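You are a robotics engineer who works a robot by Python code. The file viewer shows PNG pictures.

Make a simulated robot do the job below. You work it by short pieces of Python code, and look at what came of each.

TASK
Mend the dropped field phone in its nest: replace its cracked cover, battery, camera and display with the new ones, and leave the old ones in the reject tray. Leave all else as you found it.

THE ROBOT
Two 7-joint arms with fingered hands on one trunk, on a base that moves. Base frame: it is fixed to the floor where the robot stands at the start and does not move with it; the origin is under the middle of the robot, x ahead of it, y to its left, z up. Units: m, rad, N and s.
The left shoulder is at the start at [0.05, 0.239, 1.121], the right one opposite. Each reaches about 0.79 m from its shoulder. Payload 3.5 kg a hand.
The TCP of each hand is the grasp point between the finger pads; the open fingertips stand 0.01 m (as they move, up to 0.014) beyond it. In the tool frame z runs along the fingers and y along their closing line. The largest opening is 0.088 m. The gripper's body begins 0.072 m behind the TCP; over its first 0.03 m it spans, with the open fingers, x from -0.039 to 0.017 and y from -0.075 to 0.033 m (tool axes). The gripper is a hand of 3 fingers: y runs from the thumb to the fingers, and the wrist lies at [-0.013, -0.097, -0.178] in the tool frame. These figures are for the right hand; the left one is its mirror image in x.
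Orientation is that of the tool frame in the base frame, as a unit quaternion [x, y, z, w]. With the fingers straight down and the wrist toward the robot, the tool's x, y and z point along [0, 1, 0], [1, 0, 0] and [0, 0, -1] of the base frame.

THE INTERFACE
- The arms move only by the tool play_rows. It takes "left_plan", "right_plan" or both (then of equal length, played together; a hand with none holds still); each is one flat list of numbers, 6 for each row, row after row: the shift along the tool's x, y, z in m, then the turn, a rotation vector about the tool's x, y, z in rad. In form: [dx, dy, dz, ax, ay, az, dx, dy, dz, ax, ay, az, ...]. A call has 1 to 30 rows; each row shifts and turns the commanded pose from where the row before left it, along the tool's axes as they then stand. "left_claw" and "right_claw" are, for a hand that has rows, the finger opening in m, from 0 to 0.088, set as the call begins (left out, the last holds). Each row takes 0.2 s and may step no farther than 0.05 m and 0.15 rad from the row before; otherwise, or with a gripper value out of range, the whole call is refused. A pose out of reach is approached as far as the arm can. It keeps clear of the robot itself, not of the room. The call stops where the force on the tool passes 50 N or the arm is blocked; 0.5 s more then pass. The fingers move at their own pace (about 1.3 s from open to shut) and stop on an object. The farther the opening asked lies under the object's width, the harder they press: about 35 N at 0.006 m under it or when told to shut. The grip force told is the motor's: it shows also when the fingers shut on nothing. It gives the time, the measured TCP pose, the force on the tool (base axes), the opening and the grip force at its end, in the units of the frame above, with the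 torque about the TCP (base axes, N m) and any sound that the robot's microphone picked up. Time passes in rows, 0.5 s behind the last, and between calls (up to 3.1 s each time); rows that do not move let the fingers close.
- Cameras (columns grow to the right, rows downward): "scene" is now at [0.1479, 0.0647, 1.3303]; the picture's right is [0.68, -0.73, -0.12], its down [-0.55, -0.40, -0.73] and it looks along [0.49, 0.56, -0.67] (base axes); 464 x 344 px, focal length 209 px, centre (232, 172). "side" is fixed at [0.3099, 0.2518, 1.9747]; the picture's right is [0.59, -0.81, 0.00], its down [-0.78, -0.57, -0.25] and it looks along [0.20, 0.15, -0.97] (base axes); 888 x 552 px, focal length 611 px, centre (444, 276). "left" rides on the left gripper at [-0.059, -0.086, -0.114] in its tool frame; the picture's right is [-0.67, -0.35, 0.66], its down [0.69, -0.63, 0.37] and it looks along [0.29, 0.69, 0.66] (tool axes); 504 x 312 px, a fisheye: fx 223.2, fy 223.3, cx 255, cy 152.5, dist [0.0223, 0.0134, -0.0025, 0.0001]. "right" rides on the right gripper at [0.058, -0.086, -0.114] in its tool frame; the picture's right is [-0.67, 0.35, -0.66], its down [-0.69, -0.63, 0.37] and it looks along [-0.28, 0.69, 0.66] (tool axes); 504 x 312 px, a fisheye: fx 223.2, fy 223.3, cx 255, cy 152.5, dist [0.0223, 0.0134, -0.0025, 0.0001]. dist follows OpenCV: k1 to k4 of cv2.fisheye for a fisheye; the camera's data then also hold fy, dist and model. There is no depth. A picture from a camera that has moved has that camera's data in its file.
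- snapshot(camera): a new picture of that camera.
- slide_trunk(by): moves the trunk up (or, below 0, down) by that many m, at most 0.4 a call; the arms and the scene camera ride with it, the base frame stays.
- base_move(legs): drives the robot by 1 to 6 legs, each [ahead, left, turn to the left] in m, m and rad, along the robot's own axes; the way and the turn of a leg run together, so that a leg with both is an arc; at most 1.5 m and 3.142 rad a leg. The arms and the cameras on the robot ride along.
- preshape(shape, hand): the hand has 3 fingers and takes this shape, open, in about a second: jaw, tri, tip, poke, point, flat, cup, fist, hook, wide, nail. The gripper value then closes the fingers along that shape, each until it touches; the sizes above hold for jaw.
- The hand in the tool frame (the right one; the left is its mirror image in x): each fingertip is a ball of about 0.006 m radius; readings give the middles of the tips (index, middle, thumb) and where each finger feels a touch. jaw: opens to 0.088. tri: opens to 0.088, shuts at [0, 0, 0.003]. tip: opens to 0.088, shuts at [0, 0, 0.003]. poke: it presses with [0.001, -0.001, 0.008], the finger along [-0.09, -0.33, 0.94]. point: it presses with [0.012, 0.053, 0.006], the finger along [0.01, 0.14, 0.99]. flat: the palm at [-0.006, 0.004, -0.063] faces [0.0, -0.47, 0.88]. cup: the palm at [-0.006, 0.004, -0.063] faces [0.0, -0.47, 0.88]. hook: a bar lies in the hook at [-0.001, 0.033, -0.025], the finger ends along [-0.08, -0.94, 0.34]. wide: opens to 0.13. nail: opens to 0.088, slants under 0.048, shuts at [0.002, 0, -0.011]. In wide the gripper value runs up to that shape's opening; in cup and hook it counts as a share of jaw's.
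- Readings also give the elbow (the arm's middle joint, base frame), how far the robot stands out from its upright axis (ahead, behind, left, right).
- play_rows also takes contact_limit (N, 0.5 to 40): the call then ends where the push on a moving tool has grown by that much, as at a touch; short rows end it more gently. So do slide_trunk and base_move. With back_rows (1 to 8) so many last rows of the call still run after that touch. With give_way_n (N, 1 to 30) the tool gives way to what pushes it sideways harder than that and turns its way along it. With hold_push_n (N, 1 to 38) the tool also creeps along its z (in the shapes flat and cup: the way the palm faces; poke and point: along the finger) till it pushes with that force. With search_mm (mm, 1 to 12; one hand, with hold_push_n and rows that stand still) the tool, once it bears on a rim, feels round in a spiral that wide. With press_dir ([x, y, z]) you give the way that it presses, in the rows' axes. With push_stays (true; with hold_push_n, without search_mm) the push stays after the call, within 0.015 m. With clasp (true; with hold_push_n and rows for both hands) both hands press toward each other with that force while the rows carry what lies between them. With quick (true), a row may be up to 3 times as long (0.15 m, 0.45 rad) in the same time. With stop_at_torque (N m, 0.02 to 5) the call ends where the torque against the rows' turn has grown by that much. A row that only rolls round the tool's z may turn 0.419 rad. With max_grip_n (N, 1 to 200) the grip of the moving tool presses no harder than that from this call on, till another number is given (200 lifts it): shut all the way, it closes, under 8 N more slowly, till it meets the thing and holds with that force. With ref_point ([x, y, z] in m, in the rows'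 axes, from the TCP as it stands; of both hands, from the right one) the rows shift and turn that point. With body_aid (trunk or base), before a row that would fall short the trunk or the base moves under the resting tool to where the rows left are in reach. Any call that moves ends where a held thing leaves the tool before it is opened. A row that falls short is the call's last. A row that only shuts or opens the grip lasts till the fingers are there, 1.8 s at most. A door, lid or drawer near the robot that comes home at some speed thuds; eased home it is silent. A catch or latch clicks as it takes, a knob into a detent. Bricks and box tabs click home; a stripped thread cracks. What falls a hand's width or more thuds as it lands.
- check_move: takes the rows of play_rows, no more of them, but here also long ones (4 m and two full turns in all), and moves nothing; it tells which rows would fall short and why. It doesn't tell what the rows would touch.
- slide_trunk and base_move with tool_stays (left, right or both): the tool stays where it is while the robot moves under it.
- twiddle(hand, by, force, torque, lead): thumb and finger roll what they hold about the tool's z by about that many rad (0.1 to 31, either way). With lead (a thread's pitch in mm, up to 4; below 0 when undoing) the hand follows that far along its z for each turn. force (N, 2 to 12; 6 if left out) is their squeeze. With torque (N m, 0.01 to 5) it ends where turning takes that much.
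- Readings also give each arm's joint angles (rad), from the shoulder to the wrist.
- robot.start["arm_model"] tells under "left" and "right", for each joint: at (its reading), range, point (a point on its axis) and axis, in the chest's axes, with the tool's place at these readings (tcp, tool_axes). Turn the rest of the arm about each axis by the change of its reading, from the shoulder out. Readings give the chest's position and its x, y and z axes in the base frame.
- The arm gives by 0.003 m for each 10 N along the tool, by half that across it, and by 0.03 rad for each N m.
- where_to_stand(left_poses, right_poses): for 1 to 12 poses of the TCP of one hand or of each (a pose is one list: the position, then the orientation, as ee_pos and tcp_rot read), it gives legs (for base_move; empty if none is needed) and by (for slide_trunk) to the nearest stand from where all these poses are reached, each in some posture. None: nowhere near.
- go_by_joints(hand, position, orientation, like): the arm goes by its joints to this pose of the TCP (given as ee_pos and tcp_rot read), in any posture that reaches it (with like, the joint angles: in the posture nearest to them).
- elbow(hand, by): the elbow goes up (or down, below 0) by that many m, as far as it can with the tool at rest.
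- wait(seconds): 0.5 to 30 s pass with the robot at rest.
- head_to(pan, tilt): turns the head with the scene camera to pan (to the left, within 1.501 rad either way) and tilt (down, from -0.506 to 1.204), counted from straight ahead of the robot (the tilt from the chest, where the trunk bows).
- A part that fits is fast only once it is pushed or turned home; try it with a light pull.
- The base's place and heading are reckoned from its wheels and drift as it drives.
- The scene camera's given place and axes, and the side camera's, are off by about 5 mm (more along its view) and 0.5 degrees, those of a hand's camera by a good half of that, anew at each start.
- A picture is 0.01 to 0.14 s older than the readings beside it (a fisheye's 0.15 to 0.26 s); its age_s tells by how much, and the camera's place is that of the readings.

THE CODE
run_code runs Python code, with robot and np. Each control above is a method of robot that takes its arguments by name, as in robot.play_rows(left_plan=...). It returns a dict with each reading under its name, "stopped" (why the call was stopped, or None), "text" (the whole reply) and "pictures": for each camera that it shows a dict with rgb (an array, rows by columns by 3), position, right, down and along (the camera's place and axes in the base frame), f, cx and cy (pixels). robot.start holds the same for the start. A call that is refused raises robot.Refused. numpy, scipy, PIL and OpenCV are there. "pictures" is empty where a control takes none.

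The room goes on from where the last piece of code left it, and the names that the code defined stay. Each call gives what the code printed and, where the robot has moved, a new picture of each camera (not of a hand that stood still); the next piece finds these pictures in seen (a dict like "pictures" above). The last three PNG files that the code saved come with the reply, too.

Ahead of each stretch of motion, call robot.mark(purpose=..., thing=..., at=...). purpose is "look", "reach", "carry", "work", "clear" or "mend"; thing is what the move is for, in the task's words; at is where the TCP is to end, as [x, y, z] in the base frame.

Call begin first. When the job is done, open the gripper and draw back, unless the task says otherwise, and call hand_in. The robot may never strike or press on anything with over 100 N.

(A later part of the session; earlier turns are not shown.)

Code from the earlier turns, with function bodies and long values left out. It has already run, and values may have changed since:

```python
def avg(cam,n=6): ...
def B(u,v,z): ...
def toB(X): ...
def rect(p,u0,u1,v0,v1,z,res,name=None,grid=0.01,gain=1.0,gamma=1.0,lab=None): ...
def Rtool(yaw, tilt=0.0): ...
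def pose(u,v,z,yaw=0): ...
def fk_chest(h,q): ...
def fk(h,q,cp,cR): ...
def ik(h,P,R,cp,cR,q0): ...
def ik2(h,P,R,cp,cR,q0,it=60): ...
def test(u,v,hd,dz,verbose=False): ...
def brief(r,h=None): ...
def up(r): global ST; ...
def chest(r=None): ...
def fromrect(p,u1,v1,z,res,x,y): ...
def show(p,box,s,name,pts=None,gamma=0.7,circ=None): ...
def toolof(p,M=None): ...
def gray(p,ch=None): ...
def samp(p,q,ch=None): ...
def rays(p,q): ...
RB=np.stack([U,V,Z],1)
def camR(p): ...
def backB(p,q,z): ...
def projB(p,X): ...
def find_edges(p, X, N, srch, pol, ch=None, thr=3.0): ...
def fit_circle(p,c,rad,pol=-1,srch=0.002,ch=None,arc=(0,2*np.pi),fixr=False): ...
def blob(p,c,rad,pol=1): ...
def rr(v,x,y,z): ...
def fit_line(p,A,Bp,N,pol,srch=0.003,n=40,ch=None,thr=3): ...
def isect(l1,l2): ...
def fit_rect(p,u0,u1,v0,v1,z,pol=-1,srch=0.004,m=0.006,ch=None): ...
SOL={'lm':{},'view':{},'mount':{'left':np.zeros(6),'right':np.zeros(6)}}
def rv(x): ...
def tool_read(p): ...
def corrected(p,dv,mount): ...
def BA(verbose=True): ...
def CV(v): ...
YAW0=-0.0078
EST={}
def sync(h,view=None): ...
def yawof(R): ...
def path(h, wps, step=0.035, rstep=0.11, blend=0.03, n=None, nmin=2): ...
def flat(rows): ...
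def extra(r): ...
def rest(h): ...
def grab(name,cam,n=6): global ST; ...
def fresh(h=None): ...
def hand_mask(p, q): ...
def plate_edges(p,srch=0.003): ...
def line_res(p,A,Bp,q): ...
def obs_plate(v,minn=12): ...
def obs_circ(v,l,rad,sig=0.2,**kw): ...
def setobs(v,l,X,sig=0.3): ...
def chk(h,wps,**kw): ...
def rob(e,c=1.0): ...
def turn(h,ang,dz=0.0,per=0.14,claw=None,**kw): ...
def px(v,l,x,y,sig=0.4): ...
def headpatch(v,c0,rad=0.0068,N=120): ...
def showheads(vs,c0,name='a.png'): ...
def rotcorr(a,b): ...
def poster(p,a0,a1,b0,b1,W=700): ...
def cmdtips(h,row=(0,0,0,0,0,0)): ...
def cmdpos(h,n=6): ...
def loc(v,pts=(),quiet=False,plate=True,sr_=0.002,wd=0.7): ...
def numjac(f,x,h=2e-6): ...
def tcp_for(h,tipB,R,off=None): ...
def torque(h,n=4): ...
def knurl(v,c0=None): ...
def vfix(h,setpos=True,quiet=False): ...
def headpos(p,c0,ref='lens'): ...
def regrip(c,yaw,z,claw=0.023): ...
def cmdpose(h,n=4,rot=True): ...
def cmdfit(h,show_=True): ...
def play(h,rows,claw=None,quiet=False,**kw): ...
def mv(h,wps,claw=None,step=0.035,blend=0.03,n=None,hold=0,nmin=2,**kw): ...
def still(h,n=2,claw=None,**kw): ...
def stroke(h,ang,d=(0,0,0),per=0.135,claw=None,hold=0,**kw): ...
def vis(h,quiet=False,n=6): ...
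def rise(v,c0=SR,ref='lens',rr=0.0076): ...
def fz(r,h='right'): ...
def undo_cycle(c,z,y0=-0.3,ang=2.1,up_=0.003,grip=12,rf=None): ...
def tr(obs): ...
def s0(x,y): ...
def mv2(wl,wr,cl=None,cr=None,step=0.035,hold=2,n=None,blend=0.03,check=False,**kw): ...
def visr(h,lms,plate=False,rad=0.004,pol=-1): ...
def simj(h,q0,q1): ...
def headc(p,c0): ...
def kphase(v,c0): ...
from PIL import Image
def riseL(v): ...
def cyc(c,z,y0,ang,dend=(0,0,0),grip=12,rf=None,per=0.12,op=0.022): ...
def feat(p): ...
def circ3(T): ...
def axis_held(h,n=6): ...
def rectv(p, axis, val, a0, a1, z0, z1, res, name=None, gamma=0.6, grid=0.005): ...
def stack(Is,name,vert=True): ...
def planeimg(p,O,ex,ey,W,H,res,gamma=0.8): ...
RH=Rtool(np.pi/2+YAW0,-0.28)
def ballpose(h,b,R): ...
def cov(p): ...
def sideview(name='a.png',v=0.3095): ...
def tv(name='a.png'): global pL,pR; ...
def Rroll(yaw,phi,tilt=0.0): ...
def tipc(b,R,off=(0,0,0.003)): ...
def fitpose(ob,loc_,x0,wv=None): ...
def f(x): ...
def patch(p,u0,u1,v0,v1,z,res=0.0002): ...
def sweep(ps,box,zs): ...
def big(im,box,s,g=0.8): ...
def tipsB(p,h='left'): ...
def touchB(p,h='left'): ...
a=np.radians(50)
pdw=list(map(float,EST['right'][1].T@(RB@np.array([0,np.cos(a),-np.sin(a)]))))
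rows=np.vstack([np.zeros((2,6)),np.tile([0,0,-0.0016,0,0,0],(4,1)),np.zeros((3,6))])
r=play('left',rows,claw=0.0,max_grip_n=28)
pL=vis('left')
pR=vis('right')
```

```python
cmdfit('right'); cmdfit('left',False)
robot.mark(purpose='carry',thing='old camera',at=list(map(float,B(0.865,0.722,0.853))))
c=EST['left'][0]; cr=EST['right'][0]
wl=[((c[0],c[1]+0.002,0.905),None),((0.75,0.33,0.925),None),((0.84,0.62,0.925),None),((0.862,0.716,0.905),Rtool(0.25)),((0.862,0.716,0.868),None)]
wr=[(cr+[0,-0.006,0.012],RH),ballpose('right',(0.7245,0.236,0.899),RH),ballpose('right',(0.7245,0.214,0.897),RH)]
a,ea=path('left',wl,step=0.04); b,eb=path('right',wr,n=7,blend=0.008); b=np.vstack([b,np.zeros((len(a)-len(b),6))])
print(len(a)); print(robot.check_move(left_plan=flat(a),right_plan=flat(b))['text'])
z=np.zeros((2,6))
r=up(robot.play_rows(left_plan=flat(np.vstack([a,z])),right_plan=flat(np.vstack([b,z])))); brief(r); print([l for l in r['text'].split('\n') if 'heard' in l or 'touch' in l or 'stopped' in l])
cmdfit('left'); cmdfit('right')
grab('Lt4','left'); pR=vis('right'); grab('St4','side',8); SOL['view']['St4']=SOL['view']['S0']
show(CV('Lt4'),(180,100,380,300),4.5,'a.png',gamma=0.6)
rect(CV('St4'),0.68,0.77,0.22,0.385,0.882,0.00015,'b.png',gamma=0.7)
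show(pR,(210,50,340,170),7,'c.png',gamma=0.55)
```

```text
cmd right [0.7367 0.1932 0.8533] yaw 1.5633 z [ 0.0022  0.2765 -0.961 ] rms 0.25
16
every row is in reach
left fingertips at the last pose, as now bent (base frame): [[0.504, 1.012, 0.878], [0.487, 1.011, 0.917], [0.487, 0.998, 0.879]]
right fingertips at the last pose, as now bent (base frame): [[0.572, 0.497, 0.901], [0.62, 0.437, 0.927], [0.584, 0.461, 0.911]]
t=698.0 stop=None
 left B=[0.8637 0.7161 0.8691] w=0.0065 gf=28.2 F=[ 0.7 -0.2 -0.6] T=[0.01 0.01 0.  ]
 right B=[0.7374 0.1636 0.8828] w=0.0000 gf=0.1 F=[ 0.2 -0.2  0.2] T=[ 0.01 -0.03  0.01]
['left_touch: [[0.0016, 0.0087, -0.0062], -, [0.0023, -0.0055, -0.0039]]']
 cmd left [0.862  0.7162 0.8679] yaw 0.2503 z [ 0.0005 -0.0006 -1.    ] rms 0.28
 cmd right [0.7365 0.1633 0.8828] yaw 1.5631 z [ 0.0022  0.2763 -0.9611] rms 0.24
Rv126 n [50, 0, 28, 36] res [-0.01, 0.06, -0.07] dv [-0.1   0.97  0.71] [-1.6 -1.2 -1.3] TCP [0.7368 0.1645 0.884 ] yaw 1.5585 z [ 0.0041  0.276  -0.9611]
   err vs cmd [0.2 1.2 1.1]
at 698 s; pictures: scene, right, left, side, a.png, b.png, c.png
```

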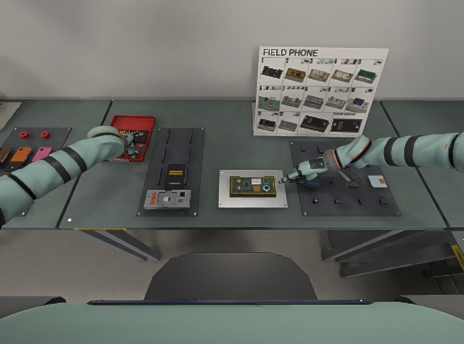

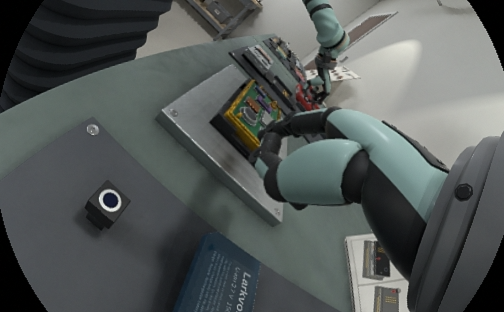

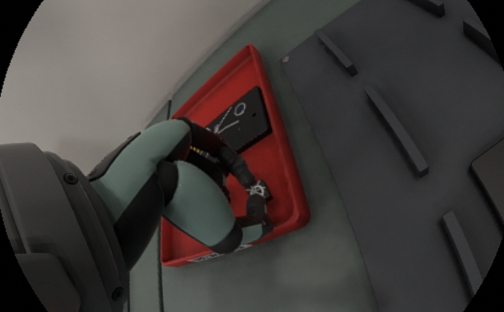

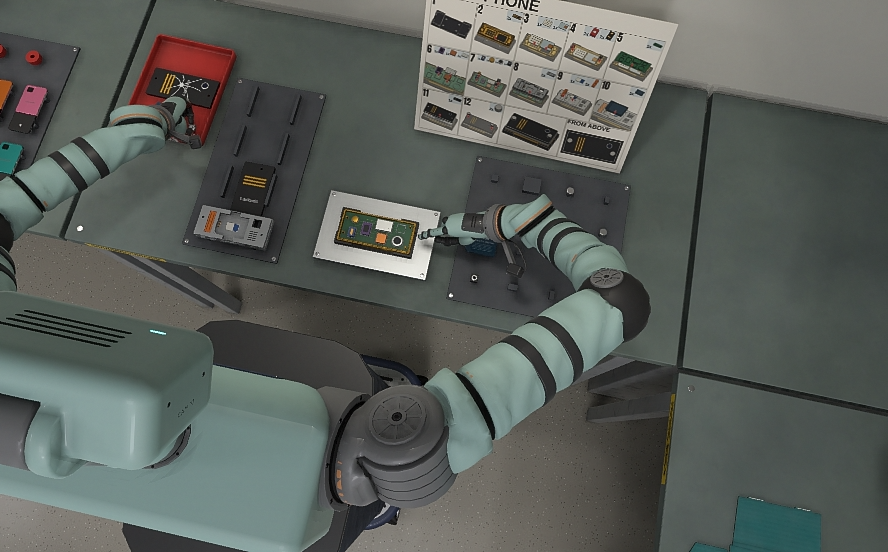

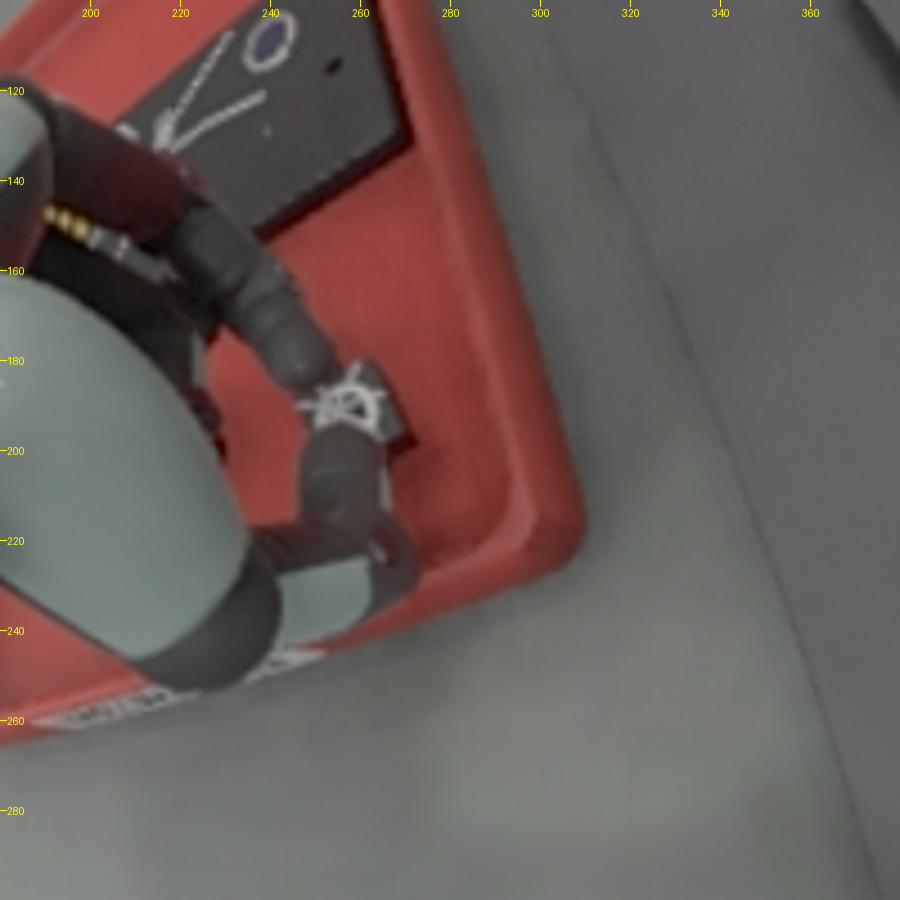

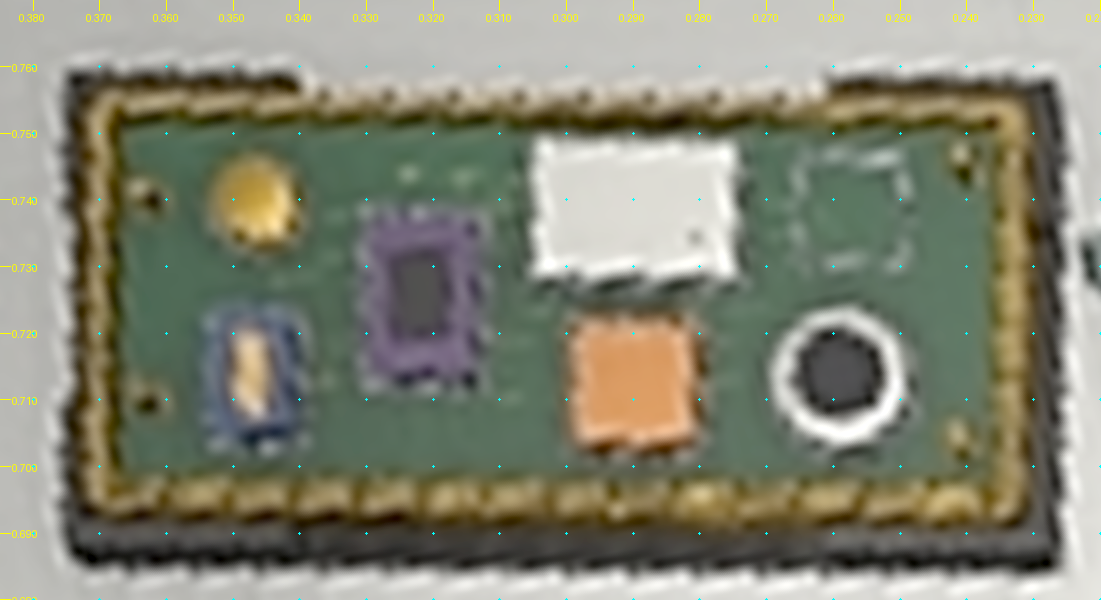

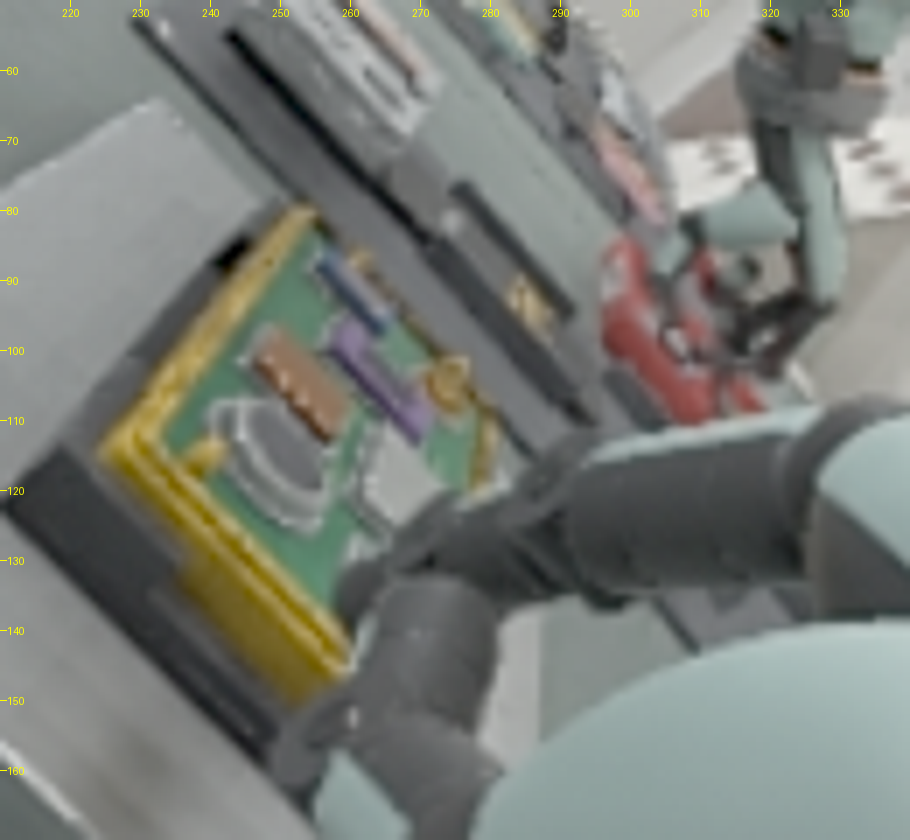

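```python
r=mv('left',[((0.895,0.711,0.864),None),((0.897,0.711,0.858),None)],step=0.014,blend=0.008)
if not r['stopped']: r=mv('left',((0.897,0.711,0.851),None),n=4,contact_limit=2.0)
robot.mark(purpose='clear',thing='old camera',at=list(map(float,B(0.87,0.68,0.92))))
r=mv('left',(EST['left'][0]+[0,0,0.0008],None),n=1,hold=1,claw=0.032); cmdfit('left')
c=EST['left'][0]
r=mv('left',[((c[0],c[1],0.89),None),((0.86,0.65,0.92),Rtool(0.15))],step=0.035,hold=2)
grab('Lt5','left'); Image.fromarray((255*(CV('Lt5')['rgb']/255.)**0.7).astype(np.uint8)).resize((1008,624),Image.LANCZOS).save('a.png')
```

```text
t=699.3 l B=[0.8995 0.7106 0.8589] w=0.0065 gf=28.0 F=[-0.7  0.7 -0.5] T=[ 0.03 -0.03  0.02]
    left_touch: [[0.0006, 0.0072, -0.0061], -, [0.0029, -0.0061, -0.0044]] tips [[-0.0025, 0.0104, -0.0109], [0.0074, -0.0013, -0.0492], [-0.0022, -0.0089, -0.0106]]
t=700.3 l B=[0.8994 0.7108 0.8587] w=0.0064 gf=27.8 F=[0.4 0.1 0.5] T=[0. 0. 0.]
    left_touch: [[-0.0004, 0.0078, -0.0063], -, [0.0006, -0.0059, -0.0051]] tips [[-0.0025, 0.0104, -0.0109], [0.0074, -0.0013, -0.0492], [-0.0022, -0.0089, -0.0106]]
  > stopped in row 2 (left hand): the force on the tool changed by as much as was asked; the commanded pose now lies on the row's line, as far along as the tool got
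 cmd left [0.897  0.7111 0.8586] yaw 0.2503 z [ 0.0005 -0.0006 -1.    ] rms 0.24
t=701.6 l B=[0.8973 0.7086 0.8604] w=0.0326 gf=0.1 F=[ 0.9 -0.9  0.3] T=[ 0.04 -0.03  0.03]
 cmd left [0.897  0.711  0.8593] yaw 0.2504 z [ 0.0008 -0.0002 -1.    ] rms 0.24
t=703.1 l B=[0.8624 0.6472 0.9227] w=0.0326 gf=0.1 F=[-0.1  0.1  0.3] T=[-0.02 -0.   -0.02] meanF=[-0.4 -0.1  0. ]
at 703 s; pictures: scene, left, side, a.png
```

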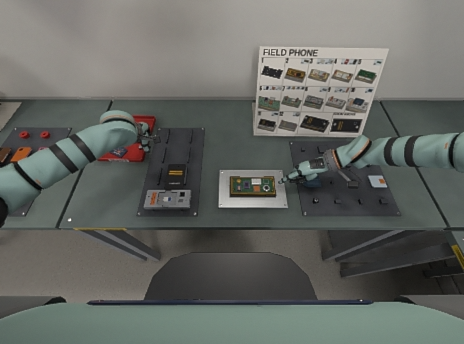

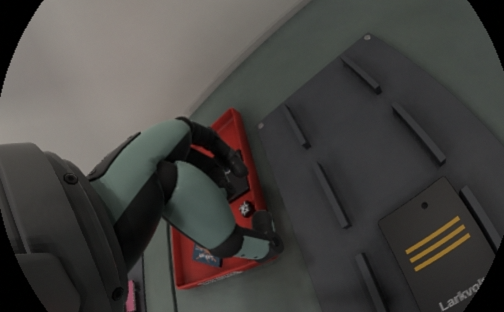

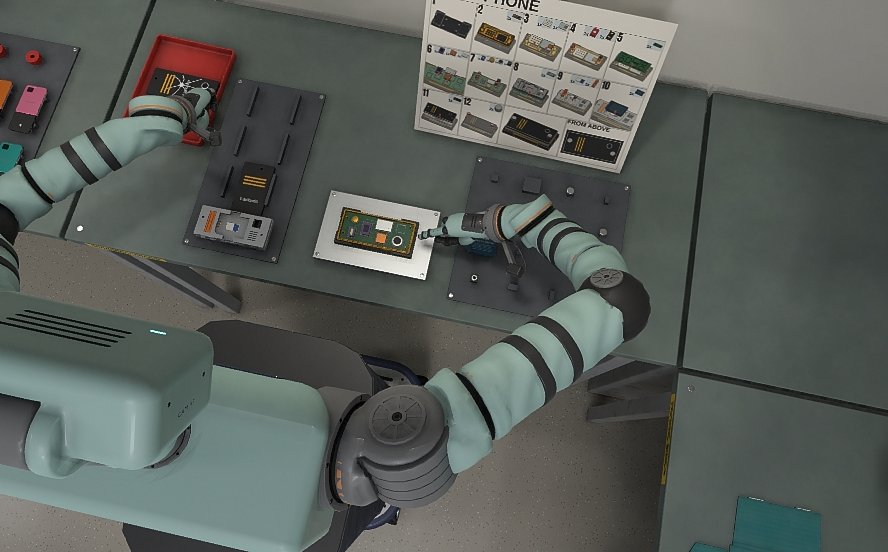

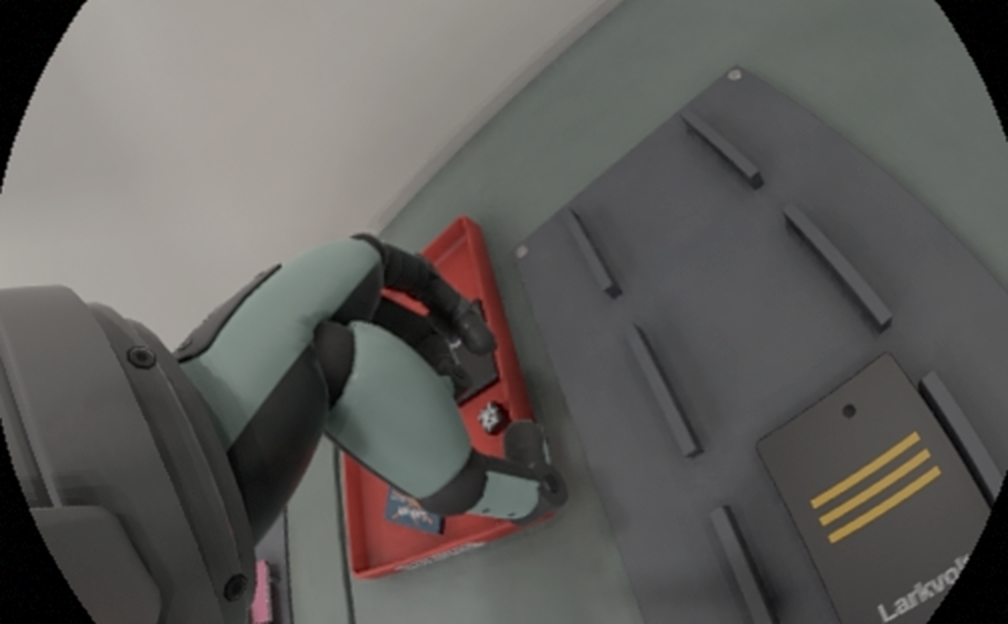

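```python
robot.mark(purpose='reach',thing='circuit board',at=list(map(float,B(0.7245,0.3225,0.877))))
cmdfit('left',False); cmdfit('right',False)
wl=[((0.735,0.36,0.92),Rtool(YAW0)),((0.7238,0.3225,0.905),None),((0.7238,0.3225,0.884),None)]
wr=[ballpose('right',(0.7245,0.214,0.884),RH),ballpose('right',(0.7245,0.2205,0.8772),RH)]
mv2(wl,wr,check=True,step=0.04,blend=0.02)
r=mv2(wl,wr,step=0.04,blend=0.02,hold=4)
pL=vis('left'); pR=vis('right'); print('R',tipsB(pR,'right')[0],touchB(pR,'right')); print('L',tipsB(pL),touchB(pL))
show(pL,(200,110,360,270),6,'a.png',gamma=0.55)
rect(pL,0.695,0.755,0.285,0.36,0.8842,0.00008,'b.png',grid=0.005,gamma=0.55)
```

```text
every row is in reach
left fingertips at the last pose, as now bent (base frame): [[0.548, 0.599, 0.894], [0.522, 0.596, 0.924], [0.507, 0.58, 0.896]]
right fingertips at the last pose, as now bent (base frame): [[0.571, 0.498, 0.877], [0.617, 0.443, 0.907], [0.581, 0.467, 0.891]]
t=707.0 stop=None
 left B=[0.7225 0.3204 0.8832] w=0.0326 gf=0.0 F=[ 0.3 -0.5 -0.3] T=[ 0.01 -0.02  0.03]
 right B=[0.7368 0.1698 0.8623] w=0.0000 gf=0.1 F=[ 0.7 -0.6 -1. ] T=[0.03 0.02 0.02]
Lv127 n [38, 27, 45, 15] res [-0.0, -0.0, 0.08, -0.0] dv [ 1.1  -0.38  0.27] [ 0.1  2.  -0.6] TCP [0.723  0.3202 0.8838] yaw -0.0098 z [-0.0092  0.0029 -1.    ]
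   err vs cmd [-0.8 -2.3 -0.2]
Rv128 n [50, 0, 25, 26] res [-0.01, 0.03, -0.08] dv [ 0.23  0.18 -0.44] [-2.  -0.1 -1.3] TCP [0.7369 0.1702 0.8617] yaw 1.5580 z [ 0.0035  0.2767 -0.961 ]
   err vs cmd [ 0.5  0.2 -1. ]
R [0.7259 0.2204 0.8762] []
L [array([0.7449, 0.3189, 0.8935]), array([0.7206, 0.3268, 0.924 ]), array([0.7   , 0.3189, 0.8955])] []
at 707 s; pictures: scene, right, left, side, a.png, b.png
```

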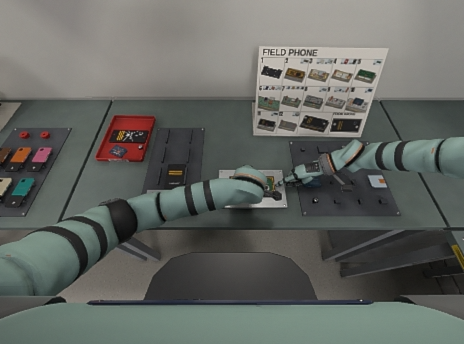

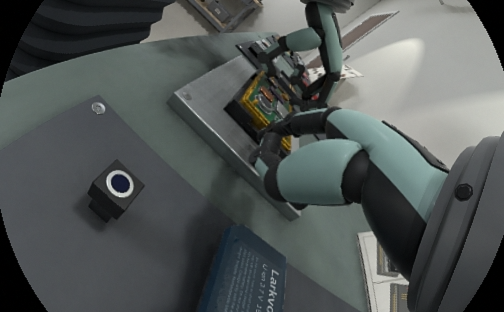

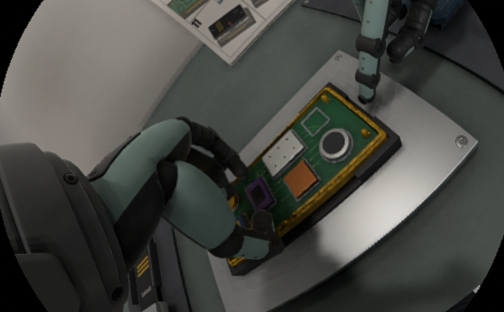

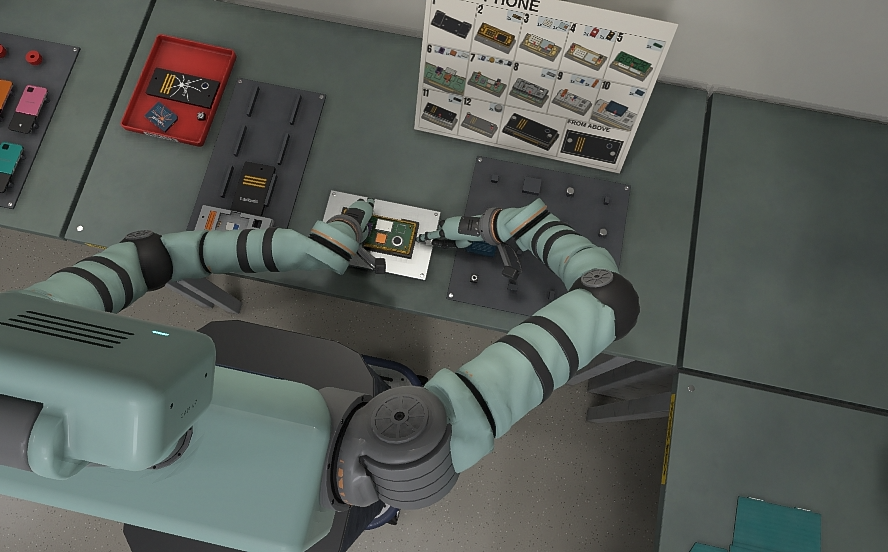

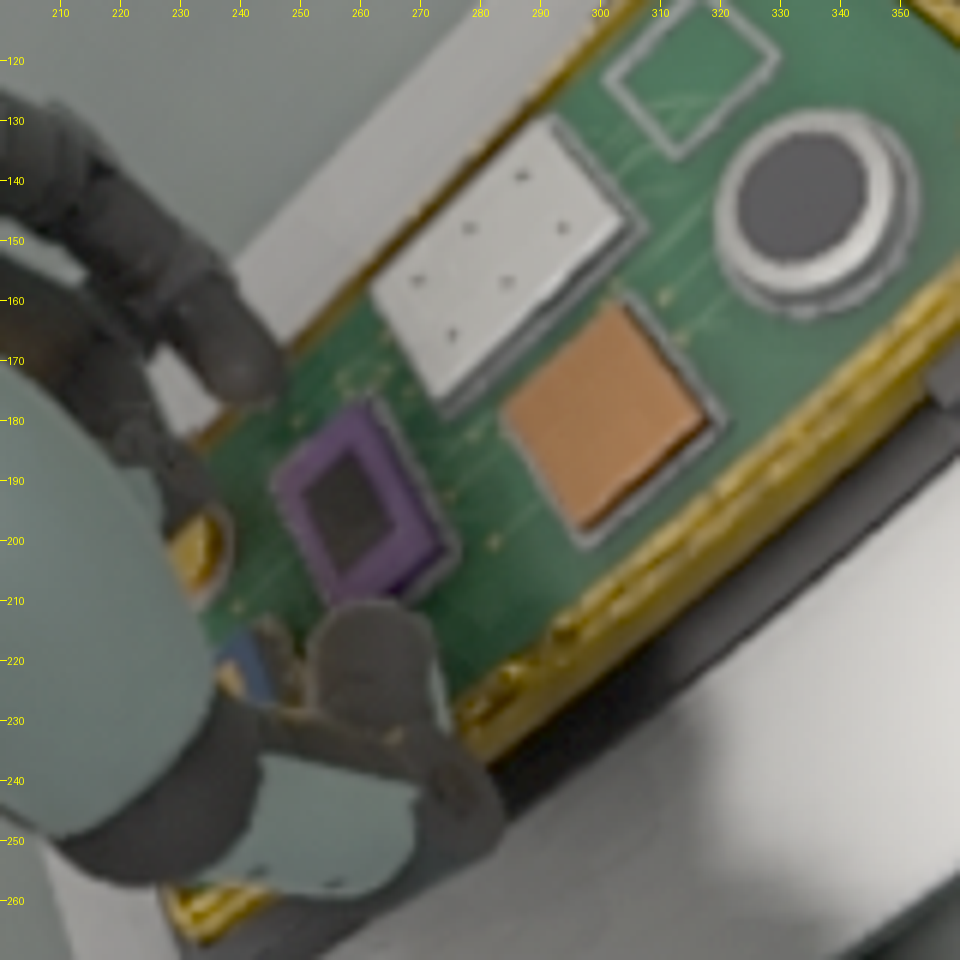

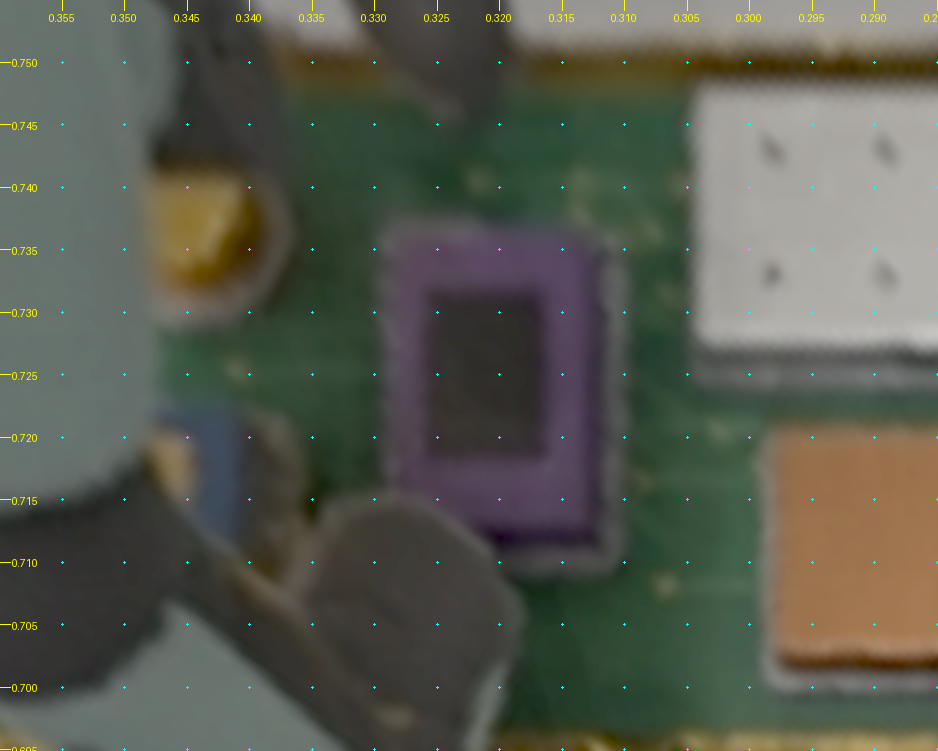

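```python
cmdfit('left',False); cmdfit('right',False)
robot.mark(purpose='reach',thing='circuit board, by its middle chip',at=list(map(float,B(0.7247,0.3215,0.876))))
r=mv2([(EST['left'][0]+[0.0013,0.0006,-0.0065],None)],[(EST['right'][0]+[-0.0008,0.0048,0.0004],None)],n=3,hold=0)
r=still('left',3,hold_push_n=3.5,push_stays=True)
r=still('left',4,claw=0.0,max_grip_n=8,hold_push_n=4,push_stays=True)
pL=vis('left'); pR=vis('right'); print('R',tipsB(pR,'right')[0],touchB(pR,'right')); print('L',tipsB(pL),touchB(pL))
show(pL,(200,130,320,270),7,'a.png',gamma=0.55)
show(pR,(225,55,325,150),9,'b.png',gamma=0.55)
```

```text
t=708.6 stop=None
 left B=[0.7248 0.3233 0.8771] w=0.0326 gf=0.0 F=[ 0.5 -0.1  0. ] T=[-0.03 -0.01  0.02]
 right B=[0.7357 0.1729 0.8621] w=0.0000 gf=0.1 F=[ 0.4 -0.4 -0.5] T=[-0.02  0.01  0.  ]
t=709.4 l B=[0.7245 0.3229 0.8754] w=0.0327 gf=0.1 F=[ 0.8 -0.5  0.7] T=[ 0.03 -0.01 -0.01] meanF=[0.3 0.1 0.1]
    left_touch: [[-0.0043, 0.0185, -0.004], -, [-0.0009, -0.0285, -0.0063]] tips [[-0.0005, 0.0225, -0.0113], [0.0067, -0.0029, -0.0401], [-0.0014, -0.0231, -0.0114]]
 cmd left [0.7242 0.3233 0.8738] yaw -0.0081 z [-0.0008  0.0001 -1.    ] rms 0.22
t=711.2 l B=[0.7245 0.3228 0.8749] w=0.0222 gf=8.3 F=[-0.1  1.4  4.7] T=[ 0.02 -0.03 -0.01] meanF=[0.6 1.  3.8]
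    left_touch: [[0.0, 0.0128, -0.0064], -, [0.0024, -0.0144, -0.0054]] tips [[-0.0021, 0.0173, -0.0119], [0.0069, -0.0031, -0.047], [-0.0019, -0.0188, -0.0112]]
 cmd left [0.7242 0.3233 0.873 ] yaw -0.0080 z [-0.0008 -0.     -1.    ] rms 0.25
Lv129 n [38, 27, 42, 15] res [0.01, 0.01, 0.07, 0.01] dv [0.89 0.1  0.38] [1.1 3.  0. ] TCP [0.7257 0.3231 0.8748] yaw -0.0105 z [-0.0079  0.0009 -1.    ]
   err vs cmd [ 1.5 -0.3  1.8]
Rv130 n [50, 0, 24, 26] res [-0.01, 0.07, -0.11] dv [0.3  1.34 0.86] [-2.8 -0.1 -1.6] TCP [0.7359 0.175  0.8628] yaw 1.5587 z [ 0.0055  0.2757 -0.9612]
   err vs cmd [ 0.1  0.3 -0.1]
R [0.7249 0.2252 0.8772] []
L [array([0.743 , 0.3208, 0.8866]), array([0.723 , 0.3299, 0.9218]), array([0.7069, 0.3213, 0.8862])] [array([0.7385, 0.3229, 0.8811]), None, array([0.7113, 0.3256, 0.8803])]
at 711 s; pictures: scene, right, left, side, a.png, b.png
```

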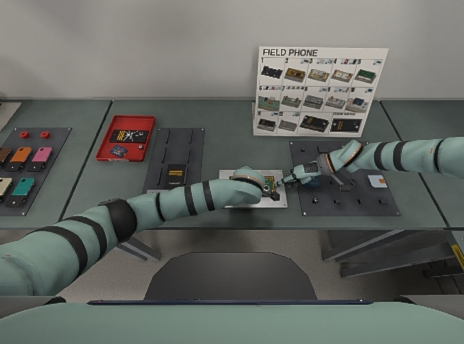

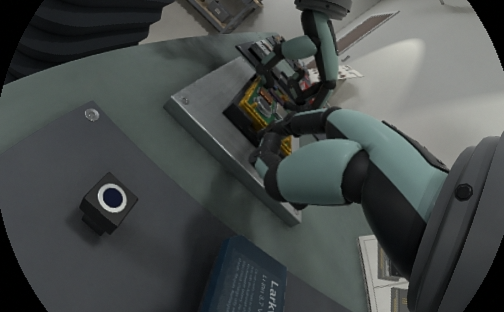

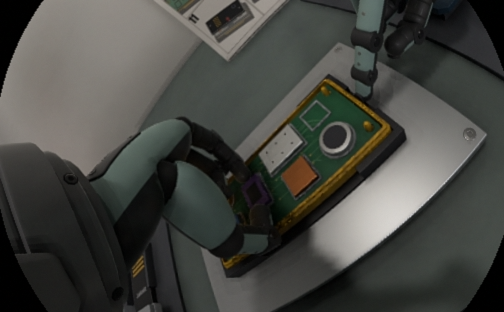

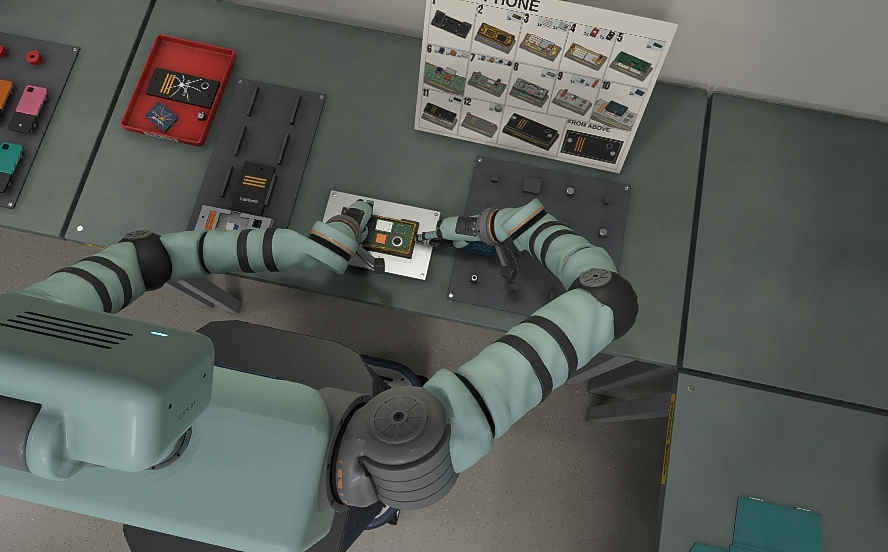

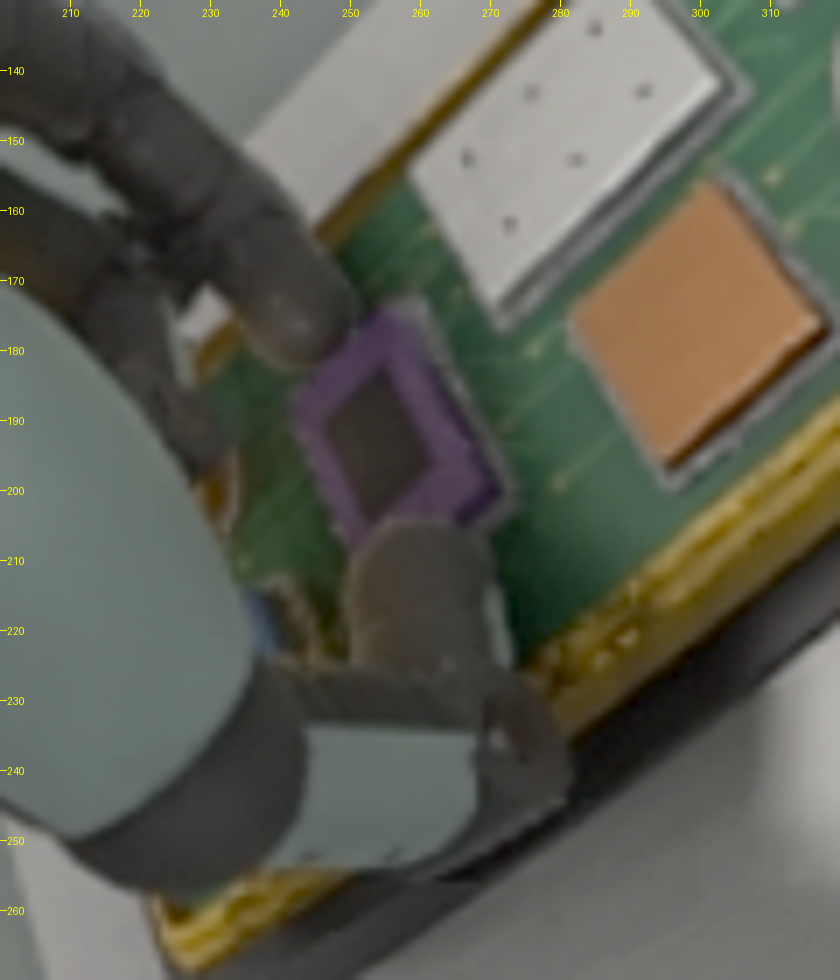

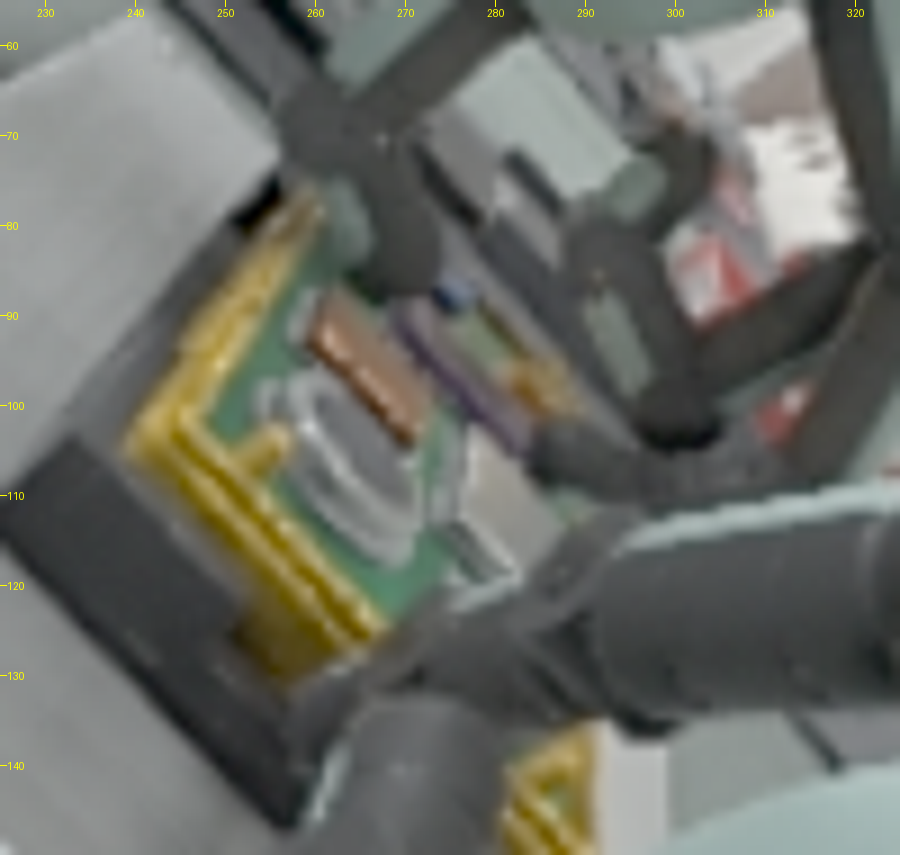

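```python
robot.mark(purpose='work',thing='hold the shell and pull the circuit board',at=list(map(float,B(0.7247,0.3225,0.881))))
cmdfit('right',False)
a=np.radians(13); pdw=list(map(float,EST['right'][1].T@(RB@np.array([0,np.cos(a),-np.sin(a)]))))
r=mv('right',(EST['right'][0]+[0,0.002,0],None),n=1,hold=6,hold_push_n=22,press_dir=pdw,push_stays=True)
print('left',toB(r['left_wrist_force']),r.get('left_touch'))
pR=vis('right'); print('R',tipsB(pR,'right')[0],touchB(pR,'right'))
if touchB(pR,'right')[0][2]>0.871:
    cmdfit('left')
    rows=np.vstack([np.zeros((2,6)),np.tile([0,0,-0.0014,0,0,0],(5,1)),np.zeros((2,6))])
    r=play('left',rows,claw=0.0,max_grip_n=24); cmdfit('left')
print('right F',toB(r['right_wrist_force']))
pL=vis('left'); pR=vis('right'); print('R',tipsB(pR,'right')[0],touchB(pR,'right')); print('L',tipsB(pL),touchB(pL))
show(pL,(200,70,400,280),5,'a.png',gamma=0.55)
show(pR,(225,55,325,150),9,'b.png',gamma=0.55)
```

```text
t=713.1 r B=[0.7362 0.1843 0.8628] w=0.0807 gf=0.0 F=[ -1.6 -22.3  11. ] T=[0.7  0.09 0.23] meanF=[ -1.4 -14.5   9.5]
    right_touch: [[0.0087, 0.0484, 0.0051], -, -] tips [[0.0114, 0.044, 0.0022], [-0.0076, -0.0062, -0.0482], [0.0155, 0.0252, -0.0224]]
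 cmd right [0.7357 0.1912 0.8588] yaw 1.5629 z [ 0.0024  0.2765 -0.961 ] rms 0.27
left [-0.7237  6.684   5.1   ] [[0.0004, 0.0128, -0.0053], None, [0.0032, -0.0137, -0.0052]]
Rv131 n [50, 0, 24, 23] res [-0.01, 0.03, -0.13] dv [-0.62  0.7   0.21] [-2.4 -0.5 -0.9] TCP [0.7354 0.1853 0.8638] yaw 1.5612 z [ 0.0022  0.2946 -0.9556]
   err vs cmd [-0.3 -5.9  5. ]
R [0.7244 0.2281 0.8746] [array([0.7271, 0.2331, 0.8732]), None, None]
 cmd left [0.7242 0.3232 0.8733] yaw -0.0080 z [-0.0005 -0.0003 -1.    ] rms 0.23
t=715.4 l B=[0.7237 0.3229 0.8798] w=0.0200 gf=23.9 F=[ 3.8  6.6 -0.5] T=[-0.01 -0.01 -0.02] meanF=[ 3.9  4.6 -1.8]
    left_touch: [[0.0019, 0.0124, -0.005], -, [0.0028, -0.0145, -0.0046]] tips [[-0.0023, 0.0163, -0.0103], [0.0069, -0.0016, -0.0496], [-0.0008, -0.0172, -0.0109]]
 cmd left [0.7243 0.3234 0.8803] yaw -0.0082 z [-0.0004 -0.0002 -1.    ] rms 0.22
right F [ -1.3687 -26.4646   1.7   ]
Lv132 n [38, 28, 49, 14] res [0.0, 0.06, -0.12, 0.02] dv [ 2.08 -0.7  -0.2 ] [ 0.9  2.9 -0.8] TCP [0.7257 0.3228 0.8798] yaw -0.0097 z [-0.0097  0.0051 -1.    ]
   err vs cmd [ 1.4 -0.6 -0.5]
Rv133 n [50, 0, 24, 37] res [0.0, 0.02, -0.12] dv [0.55 1.62 0.81] [-3.5  1.3 -1.1] TCP [0.7362 0.1776 0.8606] yaw 1.5641 z [ 0.0023  0.2798 -0.9601]
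   err vs cmd [  0.5 -13.6   1.9]
R [0.725  0.228  0.8745] [array([0.727 , 0.2331, 0.8727]), None, None]
L [array([0.742 , 0.3203, 0.89  ]), array([0.7246, 0.3295, 0.9295]), array([0.7086, 0.3221, 0.8909])] [array([0.7381, 0.3246, 0.8847]), None, array([0.7112, 0.3257, 0.8846])]
at 715 s; pictures: scene, left, side, a.png, b.png
```

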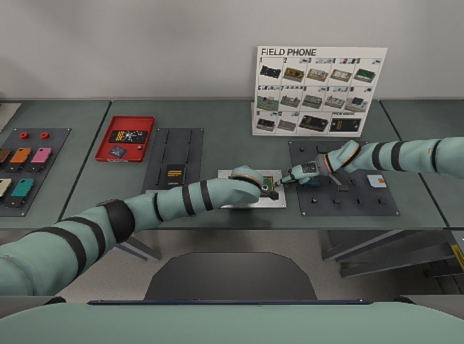

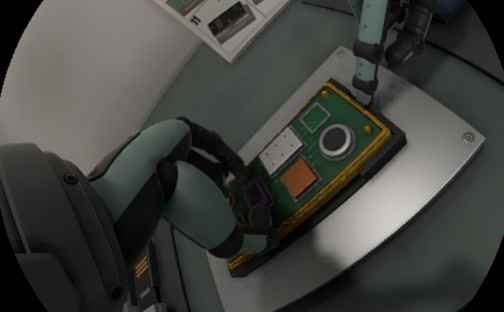

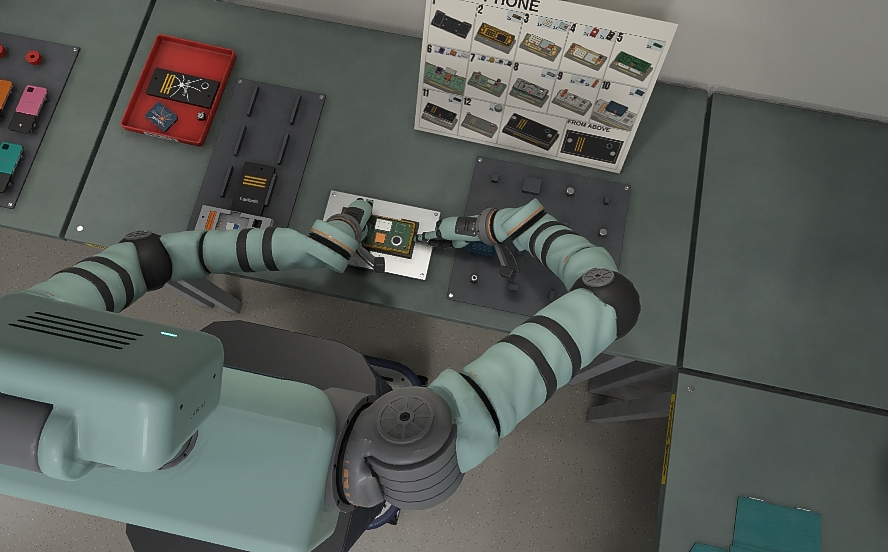

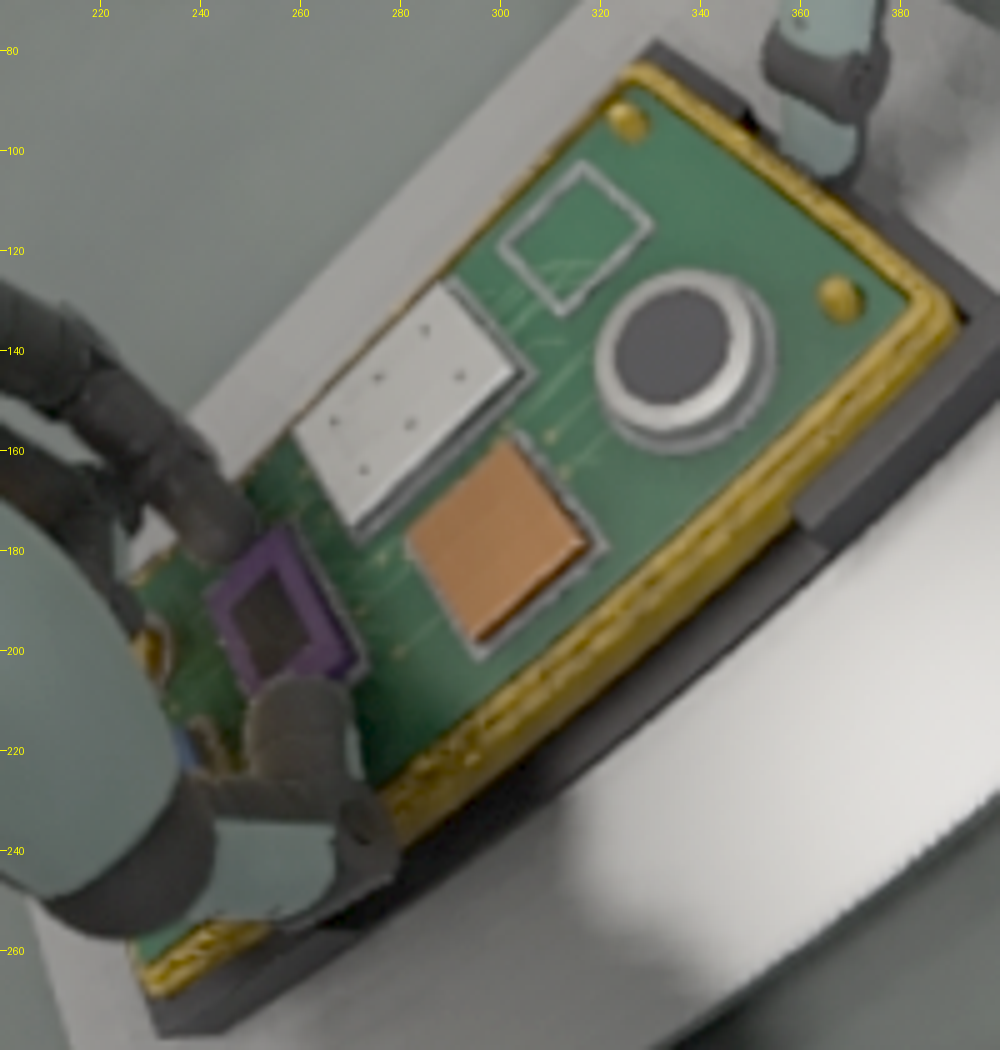

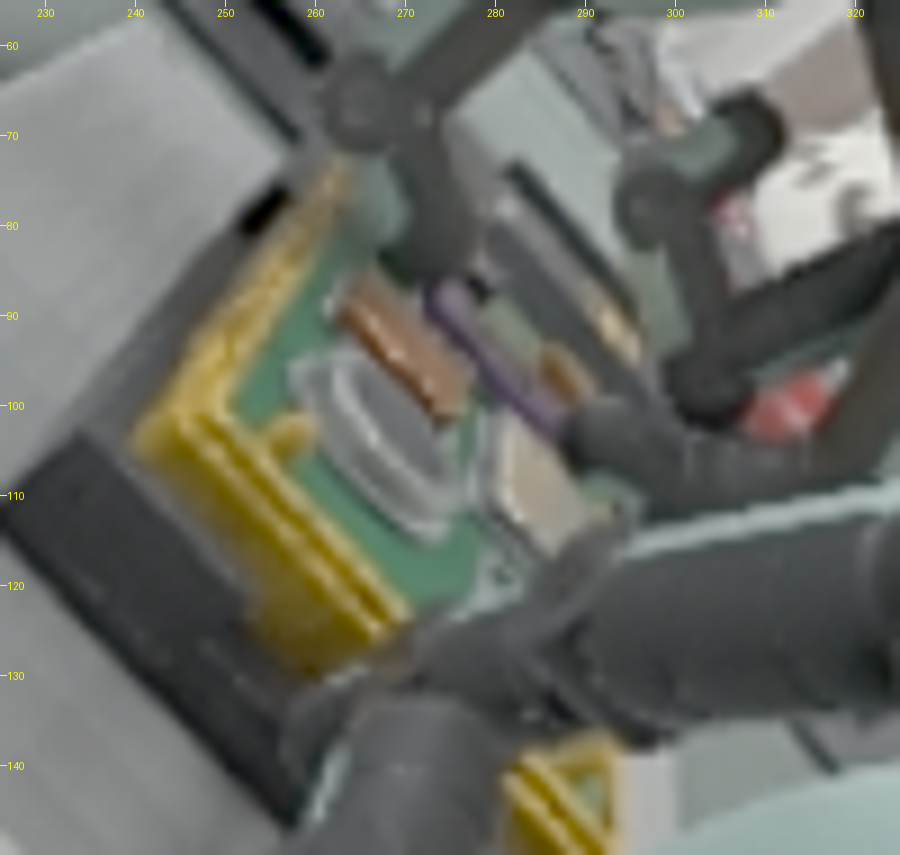

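```python
stack([rectv(CV(v),'u',0.694,0.225,0.385,0.858,0.895,0.00013,gamma=0.55) for v in ('Lv129','Lv132')]+[rectv(CV(v),'v',0.2335,0.68,0.77,0.858,0.895,0.0001) for v in ('Rv131','Rv133')],'a.png')
Is=[]
for v in ('Lv129','Lv132'):
    show(CV(v),(290,70,400,170),6,'b.png',gamma=0.55); Is.append(Image.open('b.png').copy())
stack(Is,'b.png',False)
```

```text
at 715 s; pictures: a.png, b.png
```

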